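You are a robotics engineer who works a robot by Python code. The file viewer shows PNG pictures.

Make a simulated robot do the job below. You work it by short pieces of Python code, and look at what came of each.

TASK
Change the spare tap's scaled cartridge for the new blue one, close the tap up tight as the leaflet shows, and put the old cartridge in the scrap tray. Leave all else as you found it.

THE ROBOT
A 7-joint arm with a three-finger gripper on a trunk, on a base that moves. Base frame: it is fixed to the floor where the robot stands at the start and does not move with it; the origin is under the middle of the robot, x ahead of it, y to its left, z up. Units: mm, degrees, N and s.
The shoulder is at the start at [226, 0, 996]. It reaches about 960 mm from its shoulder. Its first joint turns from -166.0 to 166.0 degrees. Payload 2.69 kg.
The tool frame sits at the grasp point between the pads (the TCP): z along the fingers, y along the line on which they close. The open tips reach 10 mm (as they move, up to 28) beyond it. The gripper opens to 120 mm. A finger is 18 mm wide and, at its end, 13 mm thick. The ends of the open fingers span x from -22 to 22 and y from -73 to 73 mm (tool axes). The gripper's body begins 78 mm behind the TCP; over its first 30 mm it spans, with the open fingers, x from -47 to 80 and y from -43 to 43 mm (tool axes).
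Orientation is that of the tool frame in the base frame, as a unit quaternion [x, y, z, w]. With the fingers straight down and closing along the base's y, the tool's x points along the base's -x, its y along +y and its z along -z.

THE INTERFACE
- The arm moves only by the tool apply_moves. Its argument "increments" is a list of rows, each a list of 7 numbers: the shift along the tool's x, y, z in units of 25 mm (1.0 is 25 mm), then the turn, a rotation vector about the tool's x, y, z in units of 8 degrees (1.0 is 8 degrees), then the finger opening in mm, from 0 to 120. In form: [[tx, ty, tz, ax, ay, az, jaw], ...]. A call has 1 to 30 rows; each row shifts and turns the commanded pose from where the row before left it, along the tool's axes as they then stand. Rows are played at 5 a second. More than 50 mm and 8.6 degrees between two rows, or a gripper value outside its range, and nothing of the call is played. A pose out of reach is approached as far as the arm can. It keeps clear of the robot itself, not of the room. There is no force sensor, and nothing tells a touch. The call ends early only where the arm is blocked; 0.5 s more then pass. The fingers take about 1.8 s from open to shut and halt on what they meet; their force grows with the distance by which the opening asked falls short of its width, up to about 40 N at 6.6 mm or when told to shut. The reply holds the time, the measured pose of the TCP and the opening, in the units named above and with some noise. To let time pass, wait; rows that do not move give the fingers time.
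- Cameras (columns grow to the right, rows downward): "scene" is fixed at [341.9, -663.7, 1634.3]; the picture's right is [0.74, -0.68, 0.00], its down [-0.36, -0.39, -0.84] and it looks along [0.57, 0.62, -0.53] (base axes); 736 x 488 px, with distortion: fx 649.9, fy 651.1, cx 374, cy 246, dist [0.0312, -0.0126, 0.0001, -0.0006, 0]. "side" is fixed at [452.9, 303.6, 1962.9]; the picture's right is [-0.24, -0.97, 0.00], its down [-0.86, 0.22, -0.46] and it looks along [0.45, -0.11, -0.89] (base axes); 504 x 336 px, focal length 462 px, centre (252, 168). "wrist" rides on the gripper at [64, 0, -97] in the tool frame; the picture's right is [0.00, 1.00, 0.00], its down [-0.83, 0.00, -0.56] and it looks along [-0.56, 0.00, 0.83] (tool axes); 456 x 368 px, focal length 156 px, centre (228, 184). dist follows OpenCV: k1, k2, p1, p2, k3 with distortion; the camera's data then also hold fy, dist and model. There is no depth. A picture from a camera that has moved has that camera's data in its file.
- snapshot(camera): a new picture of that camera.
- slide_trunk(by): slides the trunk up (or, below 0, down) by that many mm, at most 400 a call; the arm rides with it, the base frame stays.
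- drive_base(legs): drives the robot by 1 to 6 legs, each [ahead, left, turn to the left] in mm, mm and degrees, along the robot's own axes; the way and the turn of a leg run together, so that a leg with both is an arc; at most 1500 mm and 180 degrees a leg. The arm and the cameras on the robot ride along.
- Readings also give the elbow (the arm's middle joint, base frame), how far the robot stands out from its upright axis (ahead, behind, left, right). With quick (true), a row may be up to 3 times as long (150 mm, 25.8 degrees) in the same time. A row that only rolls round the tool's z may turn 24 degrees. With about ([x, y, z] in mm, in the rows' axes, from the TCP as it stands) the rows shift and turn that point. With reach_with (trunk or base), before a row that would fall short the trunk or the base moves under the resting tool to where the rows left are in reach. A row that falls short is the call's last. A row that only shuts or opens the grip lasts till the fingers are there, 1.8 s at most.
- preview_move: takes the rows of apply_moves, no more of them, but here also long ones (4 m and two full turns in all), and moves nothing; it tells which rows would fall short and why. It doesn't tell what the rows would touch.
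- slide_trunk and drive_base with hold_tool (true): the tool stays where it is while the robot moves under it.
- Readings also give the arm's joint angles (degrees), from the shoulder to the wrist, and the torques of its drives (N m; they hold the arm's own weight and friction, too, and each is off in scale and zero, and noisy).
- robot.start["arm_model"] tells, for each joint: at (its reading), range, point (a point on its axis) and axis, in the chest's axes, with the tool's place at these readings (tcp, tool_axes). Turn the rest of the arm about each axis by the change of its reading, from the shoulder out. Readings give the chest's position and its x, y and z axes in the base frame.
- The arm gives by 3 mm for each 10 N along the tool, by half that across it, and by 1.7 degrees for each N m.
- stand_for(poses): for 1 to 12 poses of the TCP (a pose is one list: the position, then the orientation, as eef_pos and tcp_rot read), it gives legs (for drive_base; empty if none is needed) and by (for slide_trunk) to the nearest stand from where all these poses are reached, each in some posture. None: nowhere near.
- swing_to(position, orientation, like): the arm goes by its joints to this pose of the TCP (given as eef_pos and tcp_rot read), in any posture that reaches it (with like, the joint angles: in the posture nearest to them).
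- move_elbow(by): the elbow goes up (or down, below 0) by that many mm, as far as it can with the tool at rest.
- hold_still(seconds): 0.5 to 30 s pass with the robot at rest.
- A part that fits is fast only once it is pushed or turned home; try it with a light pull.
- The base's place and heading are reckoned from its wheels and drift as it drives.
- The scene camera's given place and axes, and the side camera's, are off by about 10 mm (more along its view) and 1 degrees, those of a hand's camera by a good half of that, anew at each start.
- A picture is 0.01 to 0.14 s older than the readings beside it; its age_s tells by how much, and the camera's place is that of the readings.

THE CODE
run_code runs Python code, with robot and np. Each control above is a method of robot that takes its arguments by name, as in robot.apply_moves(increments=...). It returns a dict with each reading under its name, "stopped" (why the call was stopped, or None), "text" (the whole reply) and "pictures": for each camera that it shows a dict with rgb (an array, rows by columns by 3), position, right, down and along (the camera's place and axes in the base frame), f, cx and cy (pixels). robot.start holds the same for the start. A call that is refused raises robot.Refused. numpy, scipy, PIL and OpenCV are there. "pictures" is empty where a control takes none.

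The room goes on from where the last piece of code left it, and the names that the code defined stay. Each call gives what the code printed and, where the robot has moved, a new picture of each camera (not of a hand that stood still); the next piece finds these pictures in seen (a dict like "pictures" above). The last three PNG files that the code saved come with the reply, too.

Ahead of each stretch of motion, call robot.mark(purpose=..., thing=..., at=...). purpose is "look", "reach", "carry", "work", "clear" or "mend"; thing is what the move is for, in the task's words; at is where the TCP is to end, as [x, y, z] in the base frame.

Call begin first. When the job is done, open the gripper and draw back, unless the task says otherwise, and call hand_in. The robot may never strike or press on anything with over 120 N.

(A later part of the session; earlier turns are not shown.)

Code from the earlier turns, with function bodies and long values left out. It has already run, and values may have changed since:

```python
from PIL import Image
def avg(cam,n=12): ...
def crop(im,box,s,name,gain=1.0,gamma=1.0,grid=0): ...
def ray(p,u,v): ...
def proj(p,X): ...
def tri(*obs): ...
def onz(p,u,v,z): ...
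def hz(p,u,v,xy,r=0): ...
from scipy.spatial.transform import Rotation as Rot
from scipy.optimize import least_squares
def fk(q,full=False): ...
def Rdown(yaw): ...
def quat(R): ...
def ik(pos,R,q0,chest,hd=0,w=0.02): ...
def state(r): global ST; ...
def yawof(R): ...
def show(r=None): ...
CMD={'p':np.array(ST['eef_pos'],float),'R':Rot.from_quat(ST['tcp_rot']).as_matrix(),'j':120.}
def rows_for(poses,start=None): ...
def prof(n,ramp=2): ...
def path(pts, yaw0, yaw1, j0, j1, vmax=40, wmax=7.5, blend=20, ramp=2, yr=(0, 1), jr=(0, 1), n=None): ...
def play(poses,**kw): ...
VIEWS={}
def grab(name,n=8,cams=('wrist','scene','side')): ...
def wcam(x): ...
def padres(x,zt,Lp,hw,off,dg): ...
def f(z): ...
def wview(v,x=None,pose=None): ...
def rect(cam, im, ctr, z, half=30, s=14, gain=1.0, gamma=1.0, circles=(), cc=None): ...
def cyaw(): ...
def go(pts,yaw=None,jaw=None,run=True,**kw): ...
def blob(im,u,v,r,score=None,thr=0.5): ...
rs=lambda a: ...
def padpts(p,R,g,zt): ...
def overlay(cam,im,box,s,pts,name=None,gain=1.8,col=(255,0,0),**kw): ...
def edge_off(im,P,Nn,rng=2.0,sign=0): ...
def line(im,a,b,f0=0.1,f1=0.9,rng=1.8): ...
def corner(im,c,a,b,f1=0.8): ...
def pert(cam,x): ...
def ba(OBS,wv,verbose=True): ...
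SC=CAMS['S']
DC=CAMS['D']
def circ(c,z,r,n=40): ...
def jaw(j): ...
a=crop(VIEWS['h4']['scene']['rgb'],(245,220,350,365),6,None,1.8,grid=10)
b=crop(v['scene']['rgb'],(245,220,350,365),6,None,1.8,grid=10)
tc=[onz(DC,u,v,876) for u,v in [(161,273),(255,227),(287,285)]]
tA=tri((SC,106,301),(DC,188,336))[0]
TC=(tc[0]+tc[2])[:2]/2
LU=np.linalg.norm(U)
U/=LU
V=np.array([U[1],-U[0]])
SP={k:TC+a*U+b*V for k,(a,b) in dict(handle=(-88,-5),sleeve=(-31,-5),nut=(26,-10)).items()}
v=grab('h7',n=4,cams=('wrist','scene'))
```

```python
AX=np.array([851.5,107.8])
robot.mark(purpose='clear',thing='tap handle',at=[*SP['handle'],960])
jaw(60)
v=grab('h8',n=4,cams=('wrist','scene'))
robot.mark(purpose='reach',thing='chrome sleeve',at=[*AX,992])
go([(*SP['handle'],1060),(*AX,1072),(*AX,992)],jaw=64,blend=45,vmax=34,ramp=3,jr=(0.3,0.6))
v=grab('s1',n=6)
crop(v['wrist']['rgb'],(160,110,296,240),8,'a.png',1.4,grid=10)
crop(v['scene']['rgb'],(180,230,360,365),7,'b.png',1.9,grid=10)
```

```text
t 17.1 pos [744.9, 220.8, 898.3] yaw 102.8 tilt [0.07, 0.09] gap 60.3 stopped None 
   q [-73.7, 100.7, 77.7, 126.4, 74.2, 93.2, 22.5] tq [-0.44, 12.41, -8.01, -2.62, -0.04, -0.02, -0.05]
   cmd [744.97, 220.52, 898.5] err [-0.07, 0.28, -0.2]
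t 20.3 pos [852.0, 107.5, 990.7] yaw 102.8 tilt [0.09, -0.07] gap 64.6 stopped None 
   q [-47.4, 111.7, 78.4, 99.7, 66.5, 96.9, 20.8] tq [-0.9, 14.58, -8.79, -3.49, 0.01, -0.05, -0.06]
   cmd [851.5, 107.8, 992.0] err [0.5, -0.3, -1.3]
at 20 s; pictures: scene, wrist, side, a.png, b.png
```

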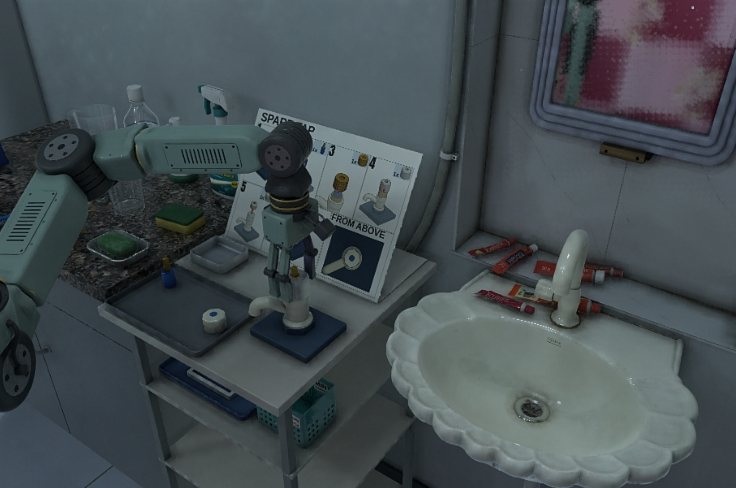

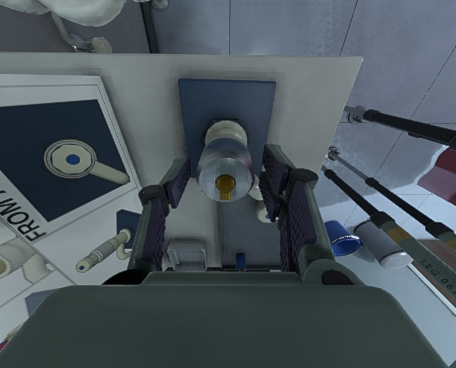

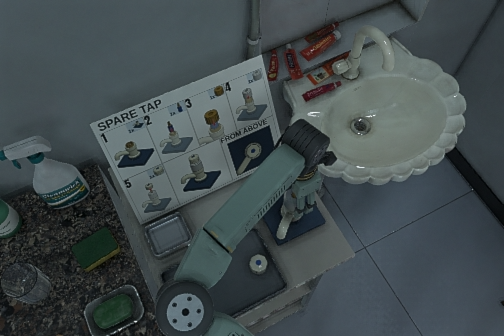

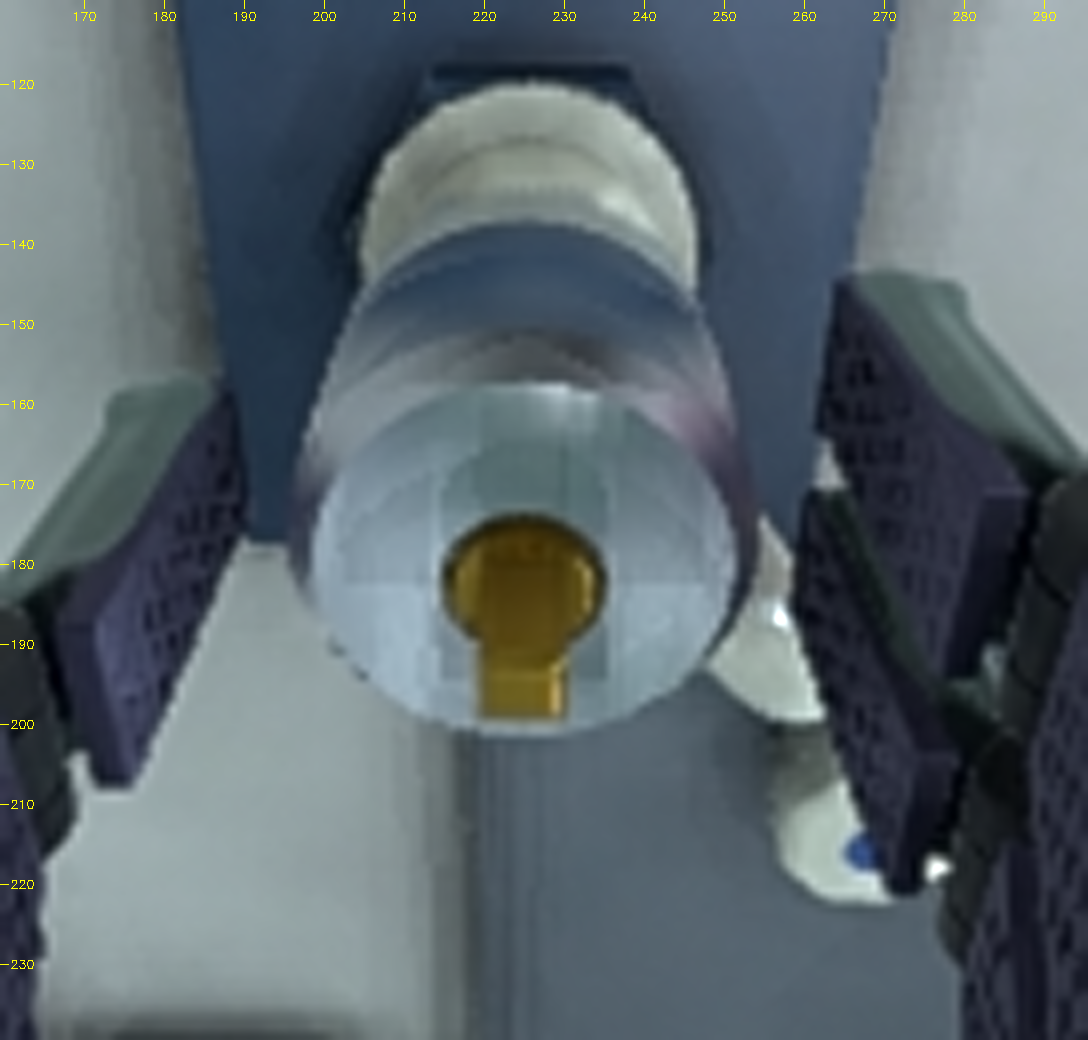

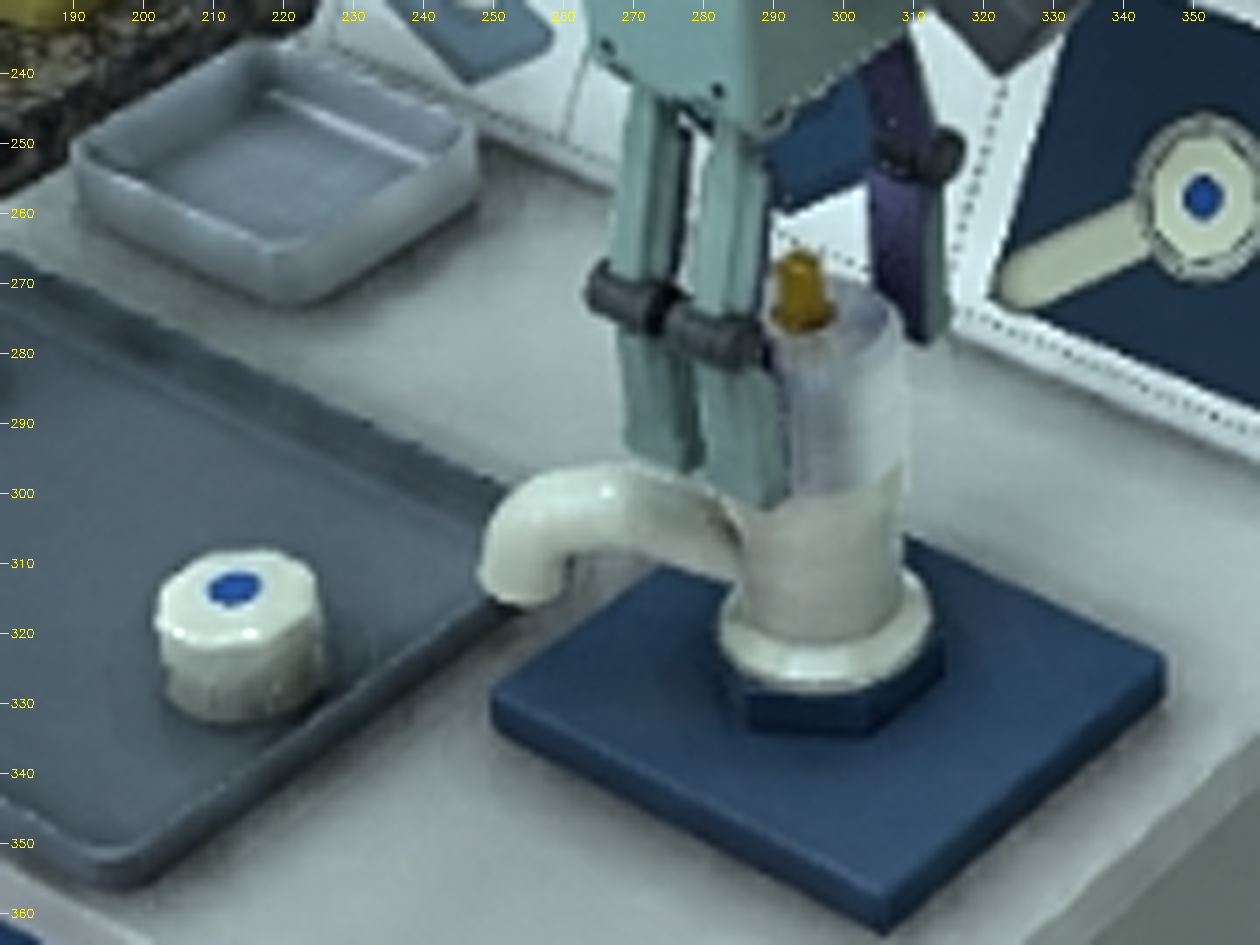

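```python
def J(q):
    p,R=fk(q); Jm=np.zeros((6,7))
    for i in range(7):
        d=np.zeros(7); d[i]=0.01; p2,R2=fk(np.array(q)+d); Jm[:3,i]=(p2-p)/1000/np.radians(0.01); Jm[3:,i]=Rot.from_matrix(R2@R.T).as_rotvec()/np.radians(0.01)
    return Jm
def force(r,r0):
    # force that the tool puts on things (base axes), from the change of the drives' torques
    d=np.array(r['joint torques'])-np.array(r0['joint torques']); Jm=J(r['joint angles'])
    wt=1/np.array([0.25,0.3,0.25,0.2,0.07,0.07]); return np.linalg.lstsq(Jm[:3,:6].T*wt[:,None],d[:6]*wt,rcond=None)[0].round(1),round(d[6],2)
print('touch-down force was',force(VIEWS['h7']['st'],VIEWS['h8']['st']))
jaw(0); v=grab('s2',n=4,cams=('wrist','scene')); print(force(ST,VIEWS['s1']['st']))
robot.mark(purpose='work',thing='chrome sleeve',at=[*AX,1065])
go([(*AX,1001)],vmax=3.5,ramp=1); print(force(ST,VIEWS['s1']['st']))
v=grab('s3',n=4,cams=('wrist','scene'))
def pair(keys,cam,box,s,name,gain=1.8,gamma=1.0):
    Image.fromarray(np.hstack([crop(VIEWS[k][cam]['rgb'],box,s,None,gain,gamma,grid=10) for k in keys])).save(name)
pair(['s2','s3'],'scene',(255,235,335,340),8,'a.png'); pair(['s2','s3'],'wrist',(180,110,270,220),7,'b.png',1.4)
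```

```text
touch-down force was (array([-0.3,  0.5, -5.6]), np.float64(-0.05))
t 21.5 pos [852.4, 107.6, 991.1] yaw 102.9 tilt [0.32, 0.04] gap 48.4 stopped None 
   q [-47.4, 111.8, 78.4, 99.7, 66.6, 96.9, 20.6] tq [0.64, 15.03, -8.69, -2.43, -0.62, -0.14, -0.1]
   cmd [851.5, 107.8, 992.0] err [0.9, -0.2, -0.9]
(array([-2.1, -2.1, -0.5]), np.float64(-0.04))
t 22.6 pos [851.8, 108.3, 1000.3] yaw 102.8 tilt [0.34, -0.12] gap 48.4 stopped None 
   q [-47.3, 112.3, 77.7, 99.0, 65.9, 97.7, 20.9] tq [-0.99, 15.22, -8.6, -3.48, -0.06, -0.01, -0.09]
   cmd [851.5, 107.8, 1001.0] err [0.3, 0.5, -0.7]
(array([-0.3,  0.1,  0.4]), np.float64(-0.03))
at 23 s; pictures: scene, wrist, side, a.png, b.png
```

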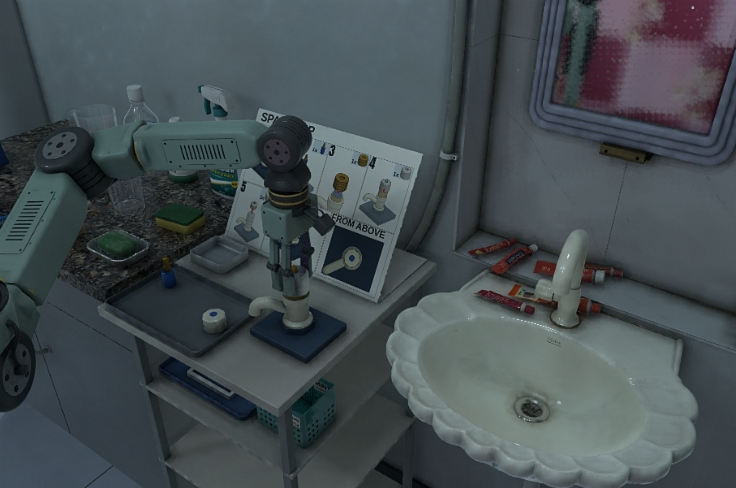

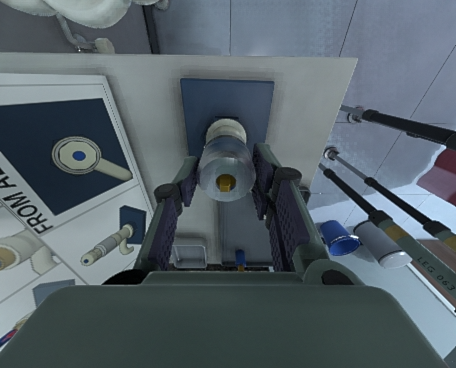

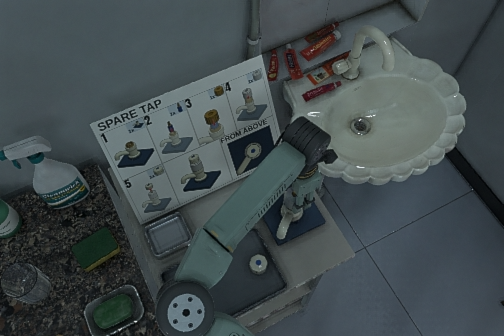

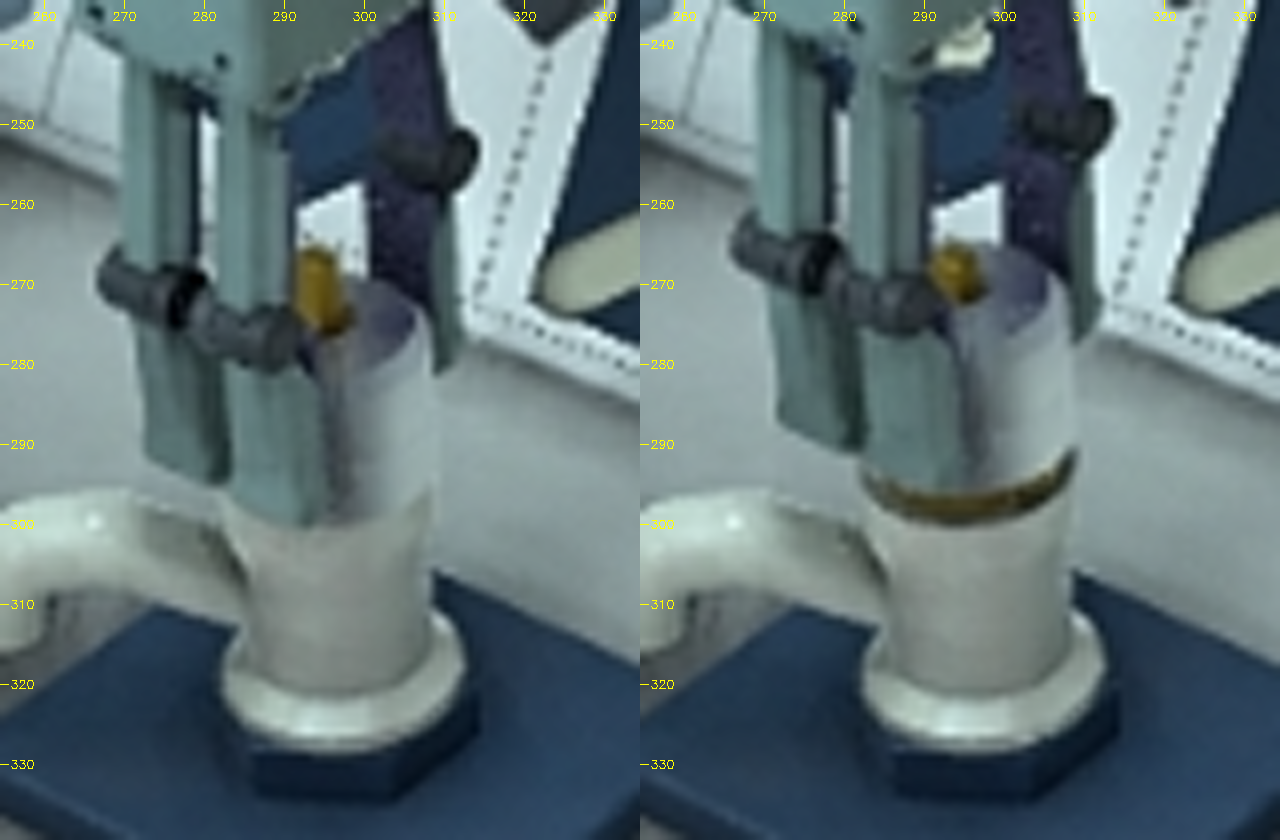

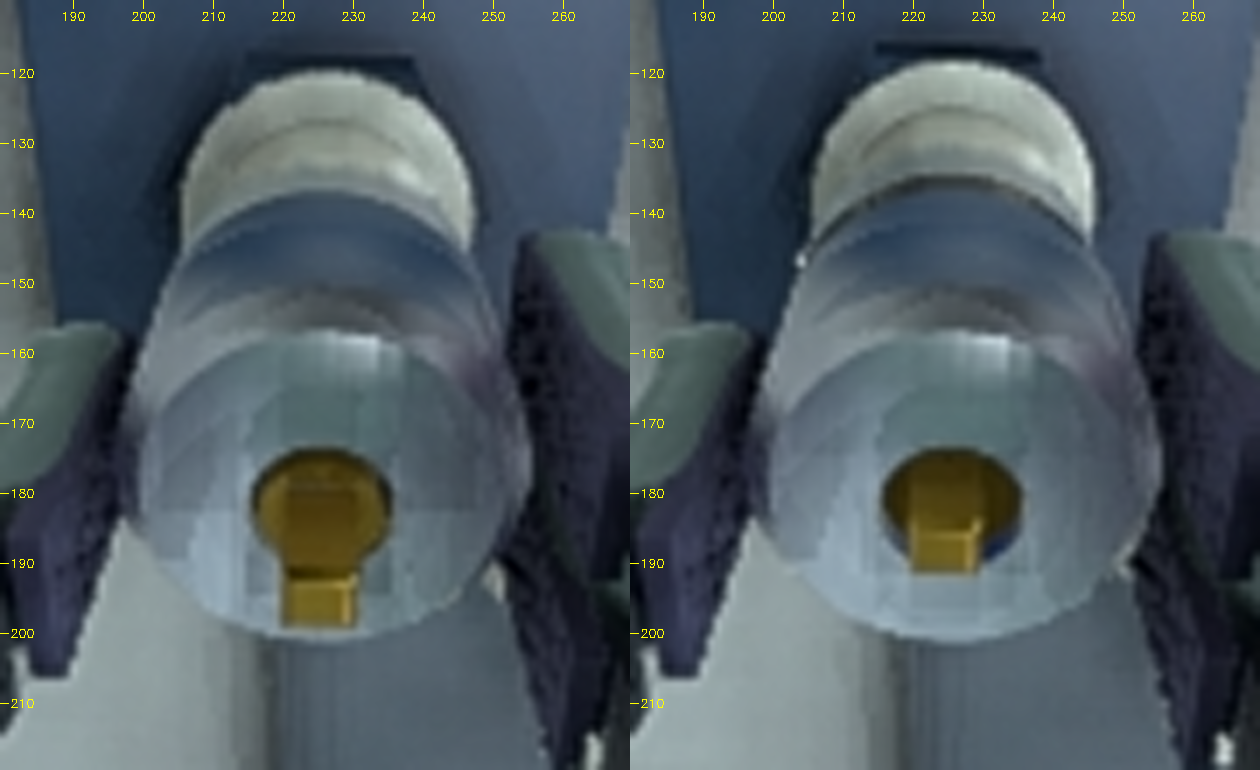

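```python
robot.mark(purpose='carry',thing='chrome sleeve',at=[*SP['sleeve'],904])
def seq(*segs):
    # several path pieces in one flowing call
    out=[]; p,y,j=CMD['p'],cyaw(),CMD['j']
    for s in segs:
        s=dict(s); pts=s.pop('pts'); y1=s.pop('yaw',y); j1=s.pop('jaw',j)
        out+=path([p]+list(pts),y,y1,j,j1,**s); p,y,j=np.array(pts[-1],float),y1,j1
    r=play(out); CMD['yaw']=y; return r
pl=[(np.array([*AX,z]),Rdown(103),0) for z in (1007,1017,1030,1044,1058)]
pl+=path([(*AX,1058),(*AX,1085),(*SP['sleeve'],1050),(*SP['sleeve'],910)],103,103,0,0,blend=45,vmax=34,ramp=2)
pl+=[(np.array([*SP['sleeve'],z]),Rdown(103),0) for z in (906,903.5)]
play(pl); v=grab('s4',n=6)
crop(v['wrist']['rgb'],(150,70,306,240),6,'a.png',1.4,grid=10)
crop(v['scene']['rgb'],(150,230,330,365),7,'b.png',1.9,grid=10)
crop(v['scene']['rgb'],(270,255,320,315),16,'c.png',1.9,grid=5)
```

```text
t 26.8 pos [733.1, 276.6, 902.9] yaw 102.9 tilt [0.07, 0.09] gap 48.4 stopped None 
   q [-82.4, 101.3, 77.6, 126.2, 73.6, 93.2, 31.2] tq [-0.53, 12.08, -7.77, -2.44, 0.0, -0.12, -0.11]
   cmd [731.94, 276.01, 903.5] err [1.16, 0.59, -0.6]
at 27 s; pictures: scene, wrist, side, a.png, b.png, c.png
```

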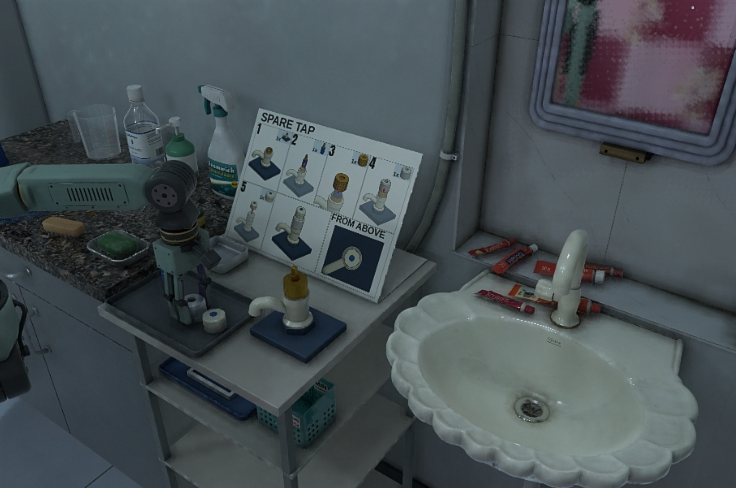

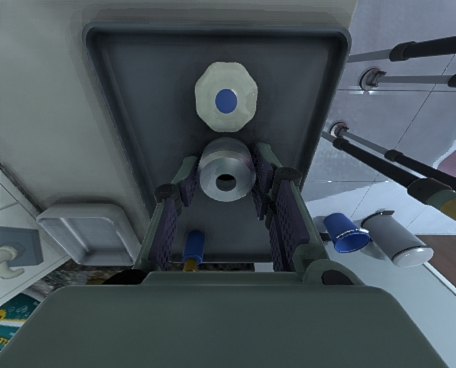

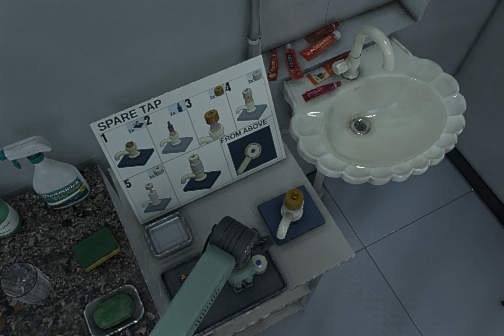

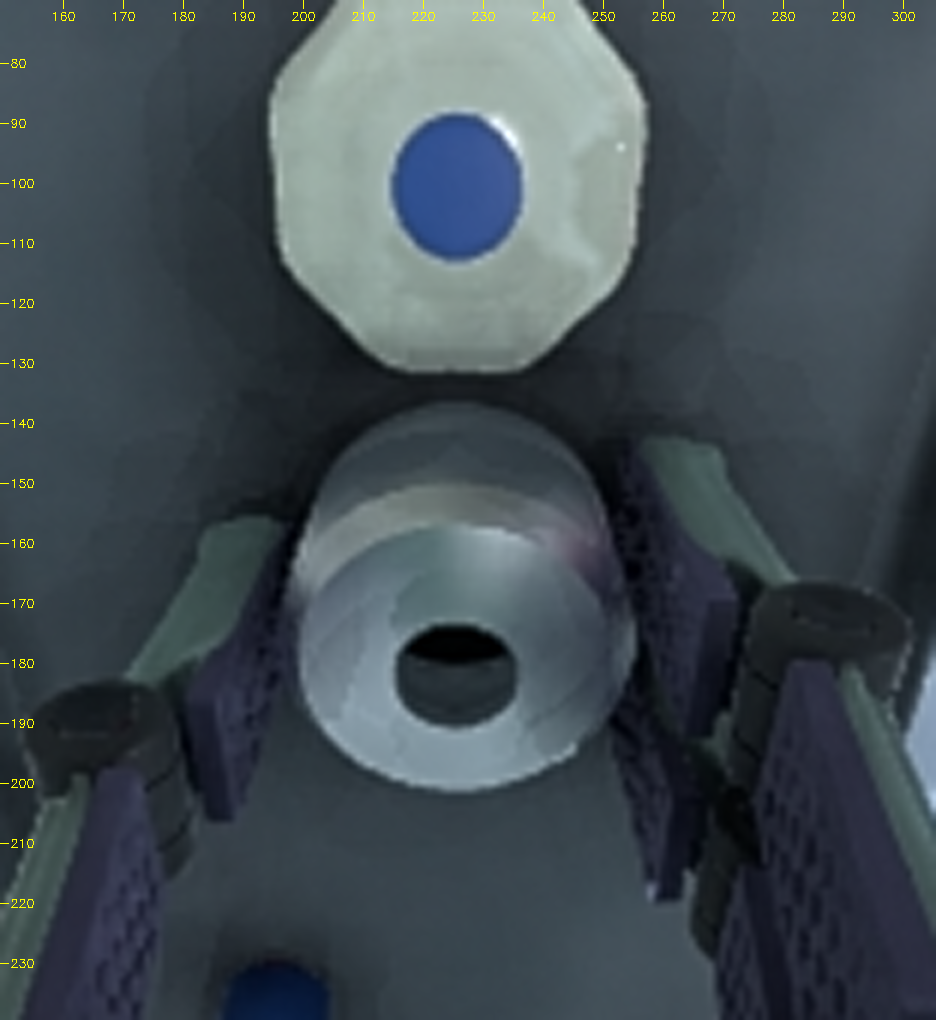

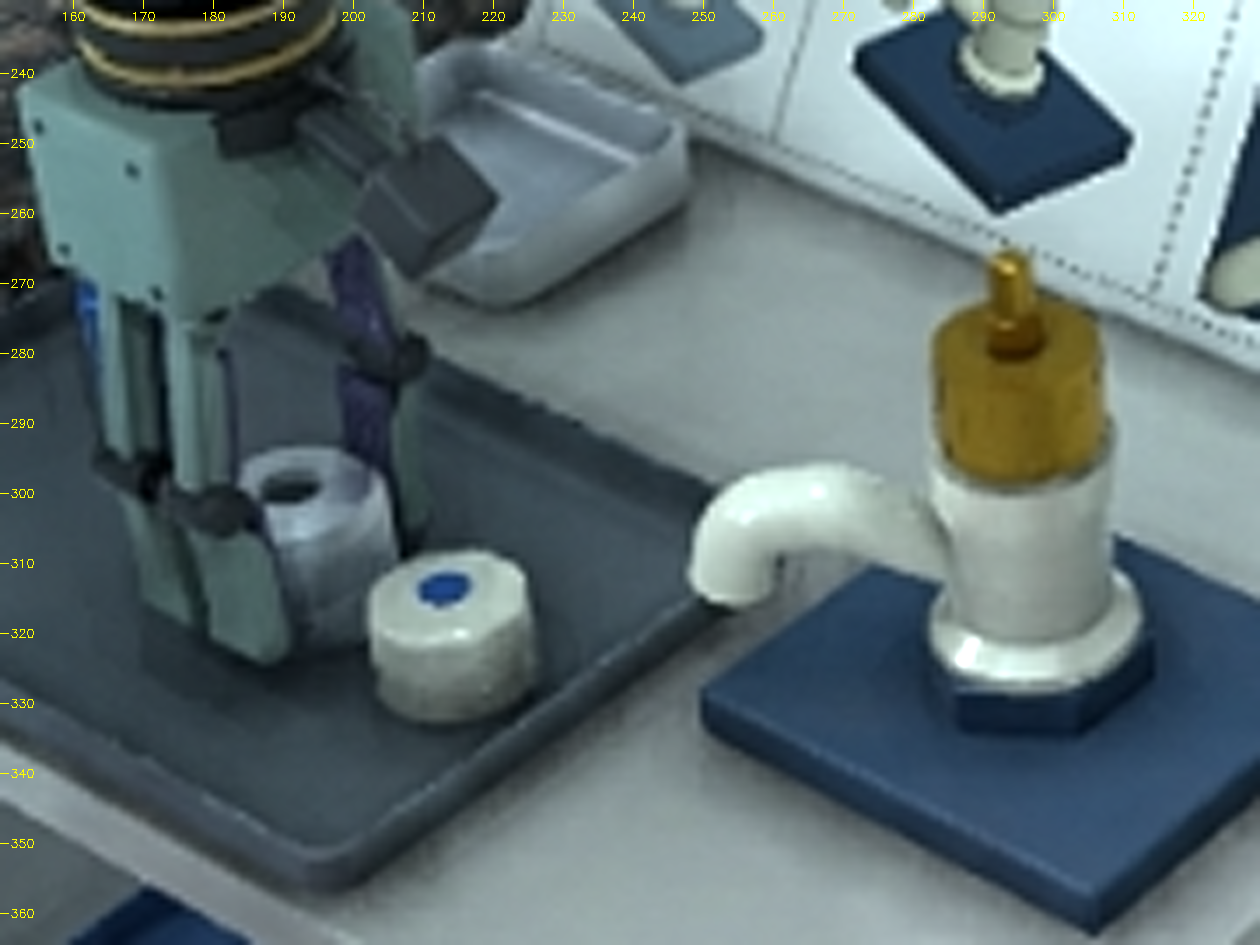

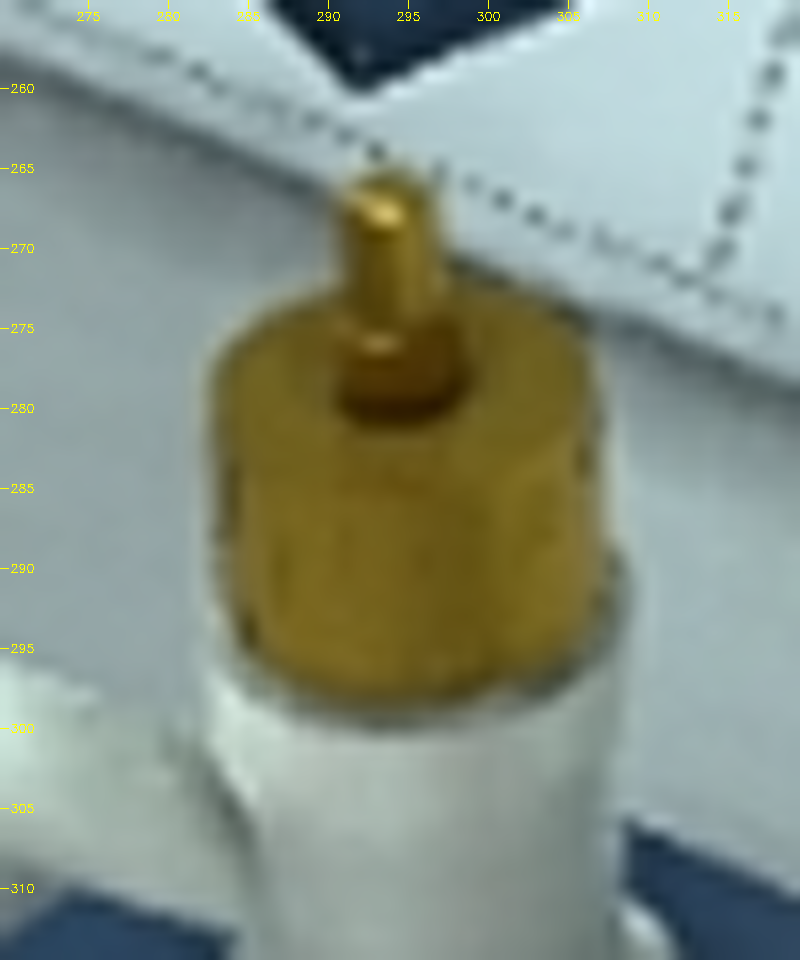

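```python
robot.mark(purpose='clear',thing='chrome sleeve',at=[*SP['sleeve'],960])
jaw(64); v=grab('s5',n=4,cams=('wrist','scene')); print(force(VIEWS['s4']['st'],ST))
robot.mark(purpose='reach',thing='brass nut',at=[*AX,988])
pl=go([(*SP['sleeve'],1055),(*AX,1070),(*AX,988)],yaw=-38,jaw=58,blend=45,vmax=34,wmax=8.4,ramp=2,jr=(0.3,0.6),yr=(0.1,0.95),run=False)
print(len(pl),robot.preview_move(increments=rows_for(pl))['text'])
play(pl); CMD['yaw']=-38
v=grab('n1',n=6)
crop(v['wrist']['rgb'],(160,110,296,240),8,'a.png',1.4,grid=10)
crop(v['scene']['rgb'],(170,220,360,365),6,'b.png',1.9,grid=10)
```

```text
t 27.3 pos [733.0, 276.5, 902.9] yaw 102.9 tilt [0.16, 0.02] gap 64.0 stopped None 
   q [-82.4, 101.3, 77.5, 126.3, 73.6, 93.1, 31.2] tq [-0.27, 12.51, -7.96, -2.97, -0.05, 0.04, -0.06]
   cmd [731.94, 276.01, 903.5] err [1.06, 0.49, -0.6]
(array([ 0.4, -0.4, -1.5]), np.float64(-0.05))
22 every row is in reach
t 32.1 pos [851.1, 106.6, 988.8] yaw -38.1 tilt [0.22, -0.07] gap 57.8 stopped None 
   q [-45.1, 103.2, 72.1, 99.9, 73.5, 104.7, 158.6] tq [-0.1, 15.63, -8.62, -2.76, 0.04, 0.04, -0.05]
   cmd [851.5, 107.8, 988.0] err [-0.4, -1.2, 0.8]
at 32 s; pictures: scene, wrist, side, a.png, b.png
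```

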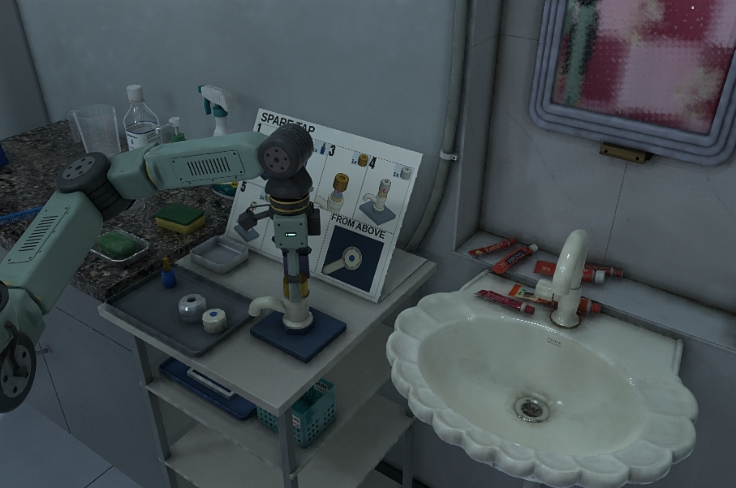

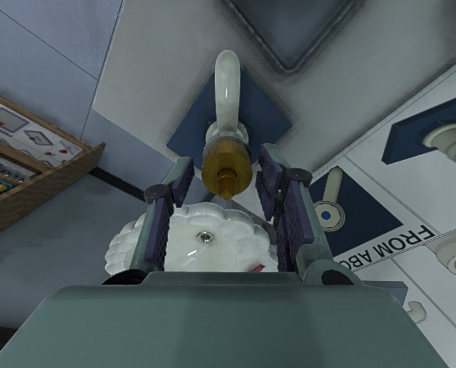

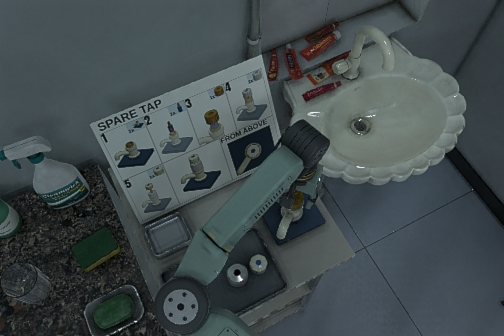

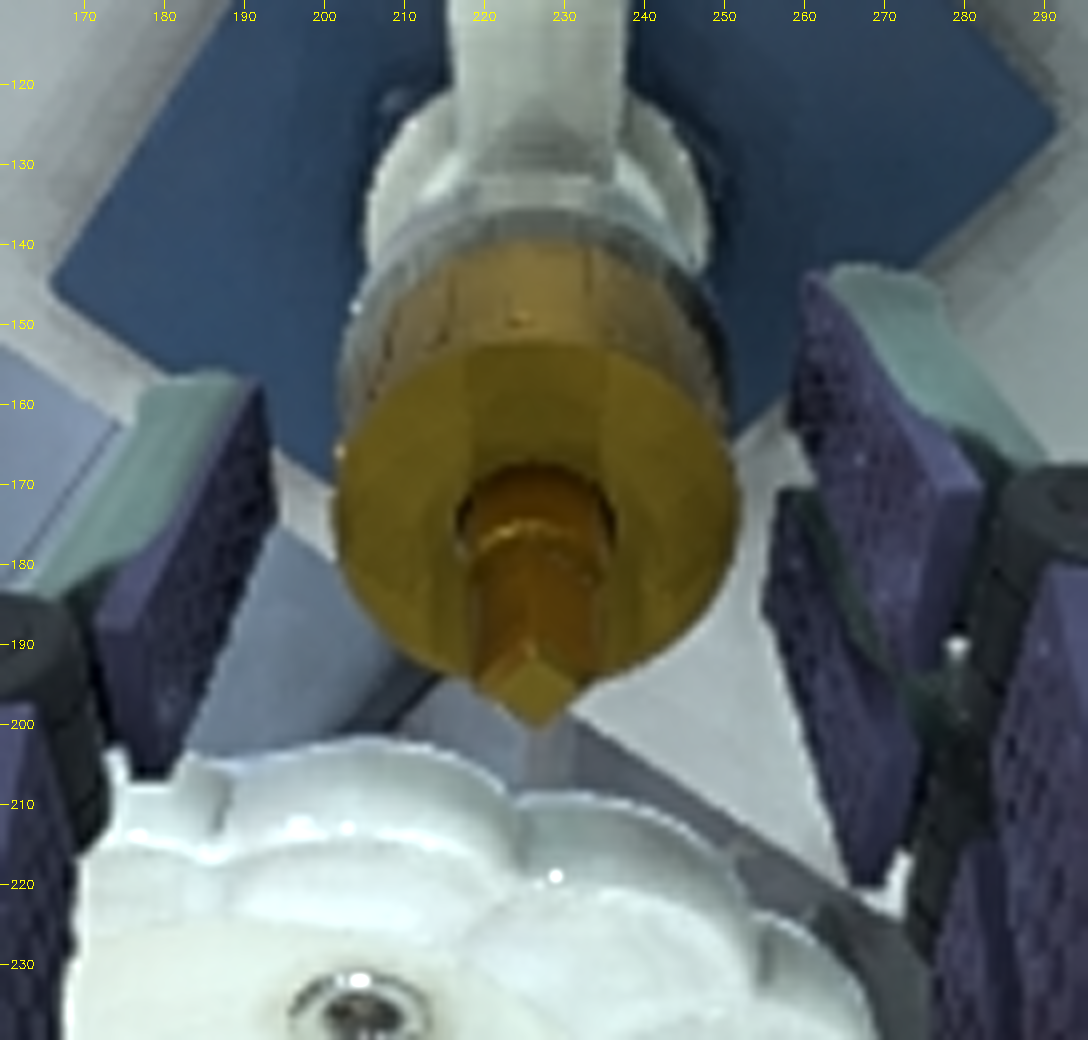

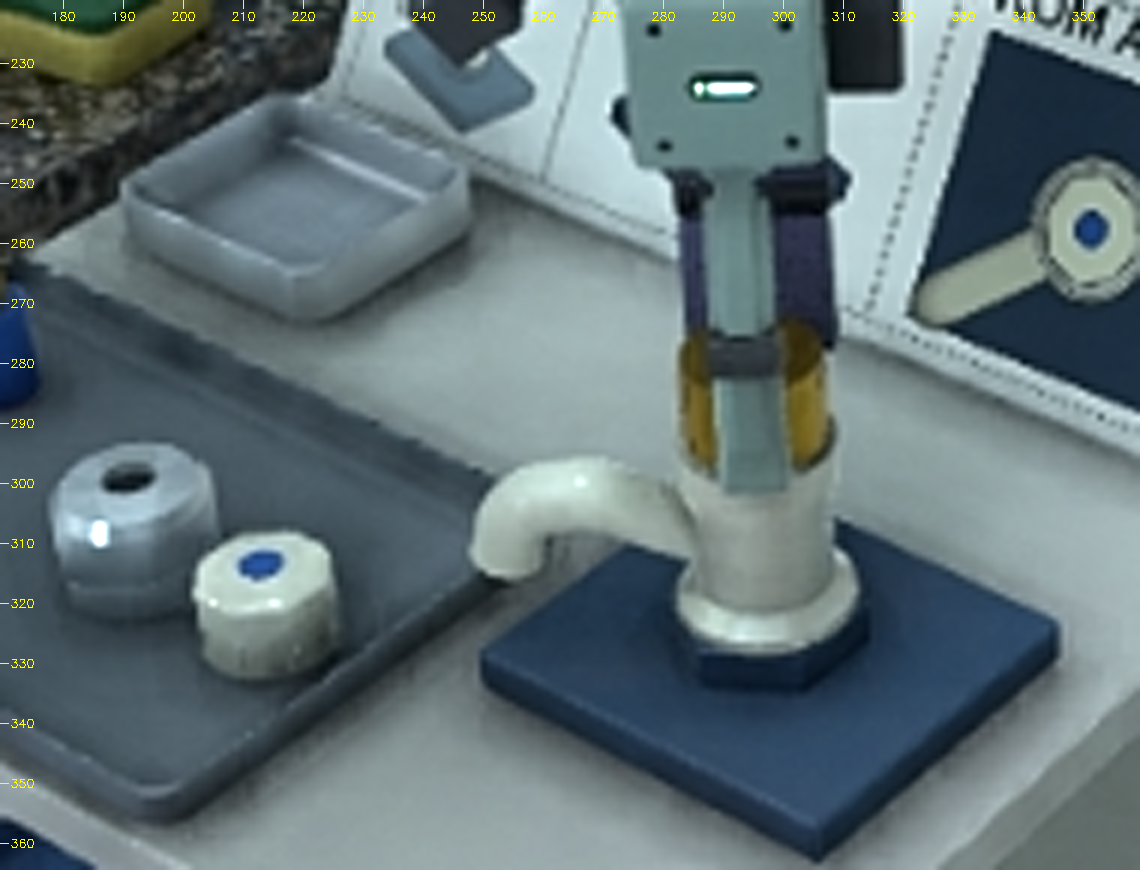

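```python
def fitcircle(cam,im,c,z,r,angs,rng=2.0,it=3,fixr=False,sign=0,ret=False):
    # horizontal circle at height z; angs in degrees (base azimuth)
    x=np.array([c[0],c[1],r],float); t=np.radians(np.array(angs,float))
    def pts(x,t): return proj(cam,np.stack([x[0]+x[2]*np.cos(t),x[1]+x[2]*np.sin(t),np.full(len(t),z)],1))
    for i in range(it):
        P=pts(x,t); T=pts(x,t+0.01)-P; T/=np.linalg.norm(T,axis=1)[:,None]; Nn=np.stack([T[:,1],-T[:,0]],1)
        cc=proj(cam,[x[0],x[1],z])[0]; Nn*=np.sign(((P-cc)*Nn).sum(1))[:,None]
        o,st=edge_off(im,P,Nn,rng if i==0 else min(rng,1.3),sign); Q=P+o[:,None]*Nn; wg=np.sqrt(np.clip(st/np.median(st),0.1,1))
        s=least_squares(lambda y:np.r_[((pts(y,t)-Q)*Nn).sum(1)*wg,(y[2]-r)*(30 if fixr else 0.01)],x,loss='cauchy',f_scale=0.3); x=s.x
    if ret: return x,Q
    return x,float(np.median(np.abs(s.fun)))
def wc(k): return wview(VIEWS[k],pose=VIEWS[k]['cmd'][:2])
def camaz(k): R=VIEWS[k]['cmd'][1]; return np.degrees(np.arctan2(R[1,0],R[0,0]))
print('stem tip',tri((wc('s1'),225,196.2),(wc('n1'),226.6,195.6)), 'scene',hz(SC,293.7,266.8,AX))
print('nut top z',hz(SC,294.6,278,AX),'nut bottom',hz(SC,295,298.6,AX,21))
a0=camaz('n1')
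for z in (983,985,987): print(z,fitcircle(wc('n1'),VIEWS['n1']['wrist']['rgb'],AX,z,21,a0+np.r_[-150:151:5]))
for k,an in (('h1',np.r_[-80:81:4]),('h2',np.r_[-80:81:4]),('h3',np.r_[-80:81:4]),('s1',np.r_[-80:81:4]),('s2',np.r_[-80:81:4]),('s3',np.r_[-80:81:4]),('n1',np.r_[-95:-35:3,35:95:3])):
    print(k,fitcircle(wc(k),VIEWS[k]['wrist']['rgb'],AX,894.5,27.7,camaz(k)+an,fixr=False,sign=-1))
```

```text
stem tip (array([ 850.95,  109.73, 1007.24]), [0.0, 0.0]) scene 1006.0216803163346
nut top z 982.4123369303059 nut bottom 953.6227061282646
983 (array([850.14, 110.24,  20.26]), 0.11367561119535435)
985 (array([849.21, 110.92,  19.86]), 0.10897566799800353)
987 (array([848.85, 110.66,  20.07]), 0.19752741515817396)
h1 (array([851.13, 106.03,  27.63]), 0.09035478077859022)
h2 (array([851.4 , 107.67,  27.37]), 0.051585254136691634)
h3 (array([851.09, 107.93,  27.16]), 0.10248215865805621)
s1 (array([851.2 , 108.79,  27.29]), 0.07772795496124502)
s2 (array([850.75, 108.39,  27.26]), 0.09786367793671216)
s3 (array([851.17, 108.56,  27.36]), 0.09658945984475484)
n1 (array([850.13, 110.41,  27.1 ]), 0.08089687561911163)
at 32 s; pictures: none, as the robot has not moved
```

```python
AN=np.array([850.9,109.3])
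play([(np.array([*AN,987.5]),CMD['R'],48),(np.array([*AN,987.5]),CMD['R'],0)])
v=grab('n2',n=4,cams=('wrist','scene')); REF=dict(VIEWS['n1']['st']); print(force(ST,REF))
def roll(steps,dz_per_turn=0):
    y=cyaw(); p=CMD['p'].copy(); pl=[]
    for d in steps:
        y+=d; p=p+np.array([0,0,dz_per_turn*d/360]); pl.append((p,Rdown(y),CMD['j']))
    r=play(pl); CMD['yaw']=y; return r
robot.mark(purpose='work',thing='brass nut',at=[*AN,990])
roll([4,7,8,8,8,5],2.5); print(force(ST,REF))
v=grab('n3',n=4,cams=('wrist','scene'))
pair(['n2','n3'],'scene',(245,235,350,365),6,'a.png'); pair(['n2','n3'],'wrist',(180,110,270,220),7,'b.png',1.6)
```

```text
t 33.2 pos [851.3, 108.8, 988.4] yaw -37.9 tilt [0.07, -0.15] gap 40.9 stopped None 
   q [-45.4, 103.1, 72.0, 100.1, 73.4, 104.7, 158.6] tq [-0.8, 15.95, -8.7, -2.15, 0.2, -0.08, -0.07]
   cmd [850.9, 109.3, 987.5] err [0.4, -0.5, 0.9]
(array([ 0.5,  0.1, -0.1]), np.float64(-0.02))
t 34.8 pos [851.6, 108.5, 988.5] yaw 2.1 tilt [0.23, 0.0] gap 40.9 stopped None 
   q [-46.5, 106.7, 74.8, 100.1, 70.6, 101.2, 119.8] tq [-2.39, 15.21, -7.26, -2.81, 0.13, 0.67, -0.14]
   cmd [850.9, 109.3, 987.78] err [0.7, -0.8, 0.72]
(array([-1. ,  3.1, -2. ]), np.float64(-0.09))
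at 35 s; pictures: scene, wrist, side, a.png, b.png
```

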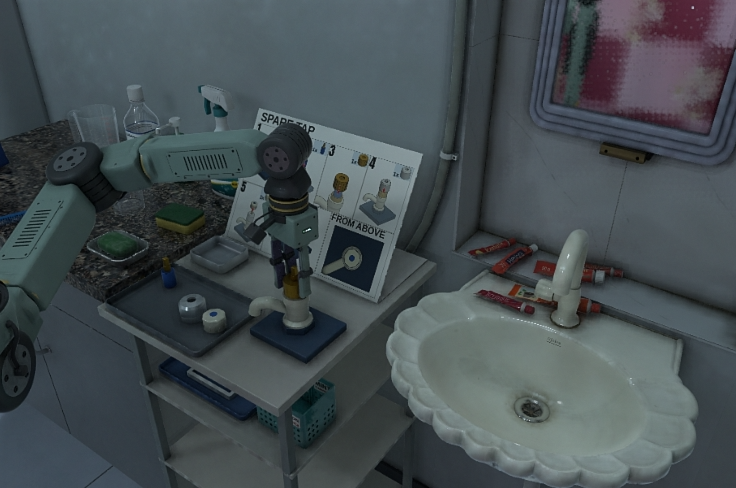

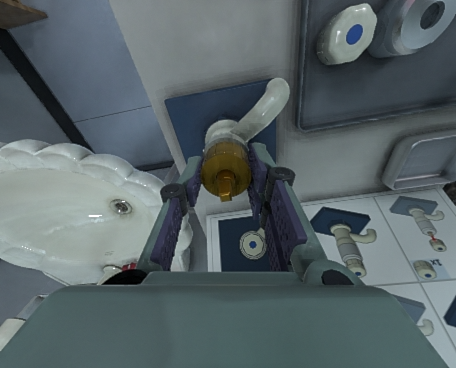

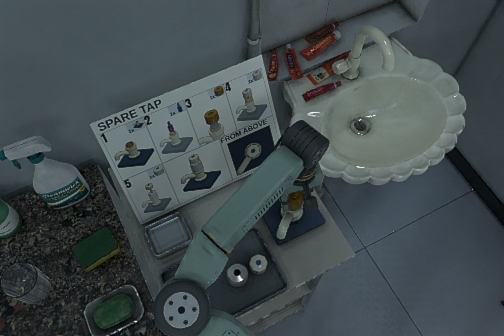

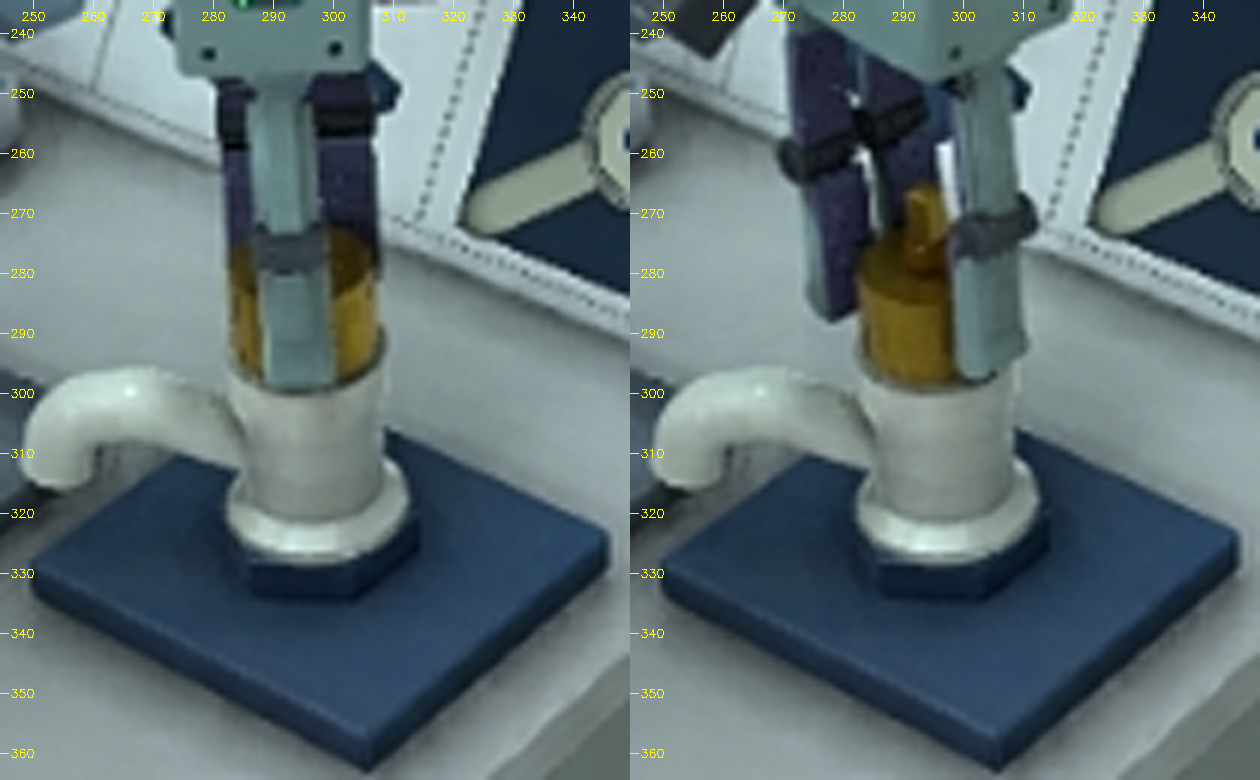

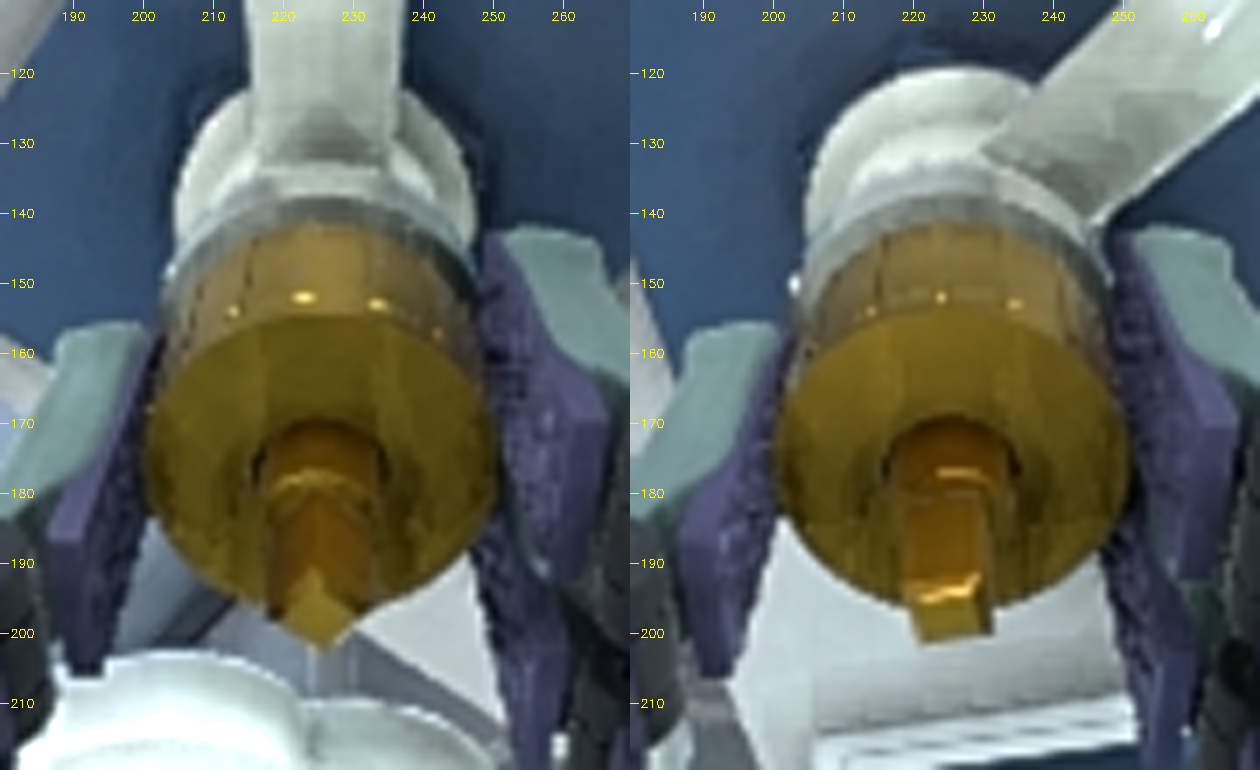

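```python
def roll(steps,dz_per_turn=0,xy=None):
    y=cyaw(); p0=CMD['p'].copy(); pl=[]; tot=0
    for i,d in enumerate(steps):
        tot+=d; p=p0+np.array([0,0,dz_per_turn*tot/360])
        if xy is not None: p[:2]+=(np.array(xy)-p0[:2])*(i+1)/len(steps)
        pl.append((p,Rdown(y+tot),CMD['j']))
    r=play(pl,**({'quick':True} if max(np.abs(steps))>8.5 else {})); CMD['yaw']=y+tot; return r
roll([8,15,18,18,18,16,8],3.5,xy=(851.2,108.7)); print(force(ST,VIEWS['s1']['st']))
v=grab('n4',n=4,cams=('wrist','scene'))
pair(['n3','n4'],'scene',(265,250,325,320),10,'a.png'); pair(['n3','n4'],'wrist',(180,110,270,220),7,'b.png',1.6)
```

```text
t 36.5 pos [851.8, 108.7, 988.9] yaw 103.1 tilt [0.14, 0.18] gap 40.2 stopped None 
   q [-47.8, 112.9, 79.6, 99.9, 65.6, 95.6, 21.1] tq [-0.55, 15.07, -8.2, -4.05, 0.05, -0.06, -0.03]
   cmd [851.2, 108.7, 988.76] err [0.6, 0.0, 0.14]
(array([ 0.4,  0.1, -0.1]), np.float64(0.03))
at 36 s; pictures: scene, wrist, side, a.png, b.png
```

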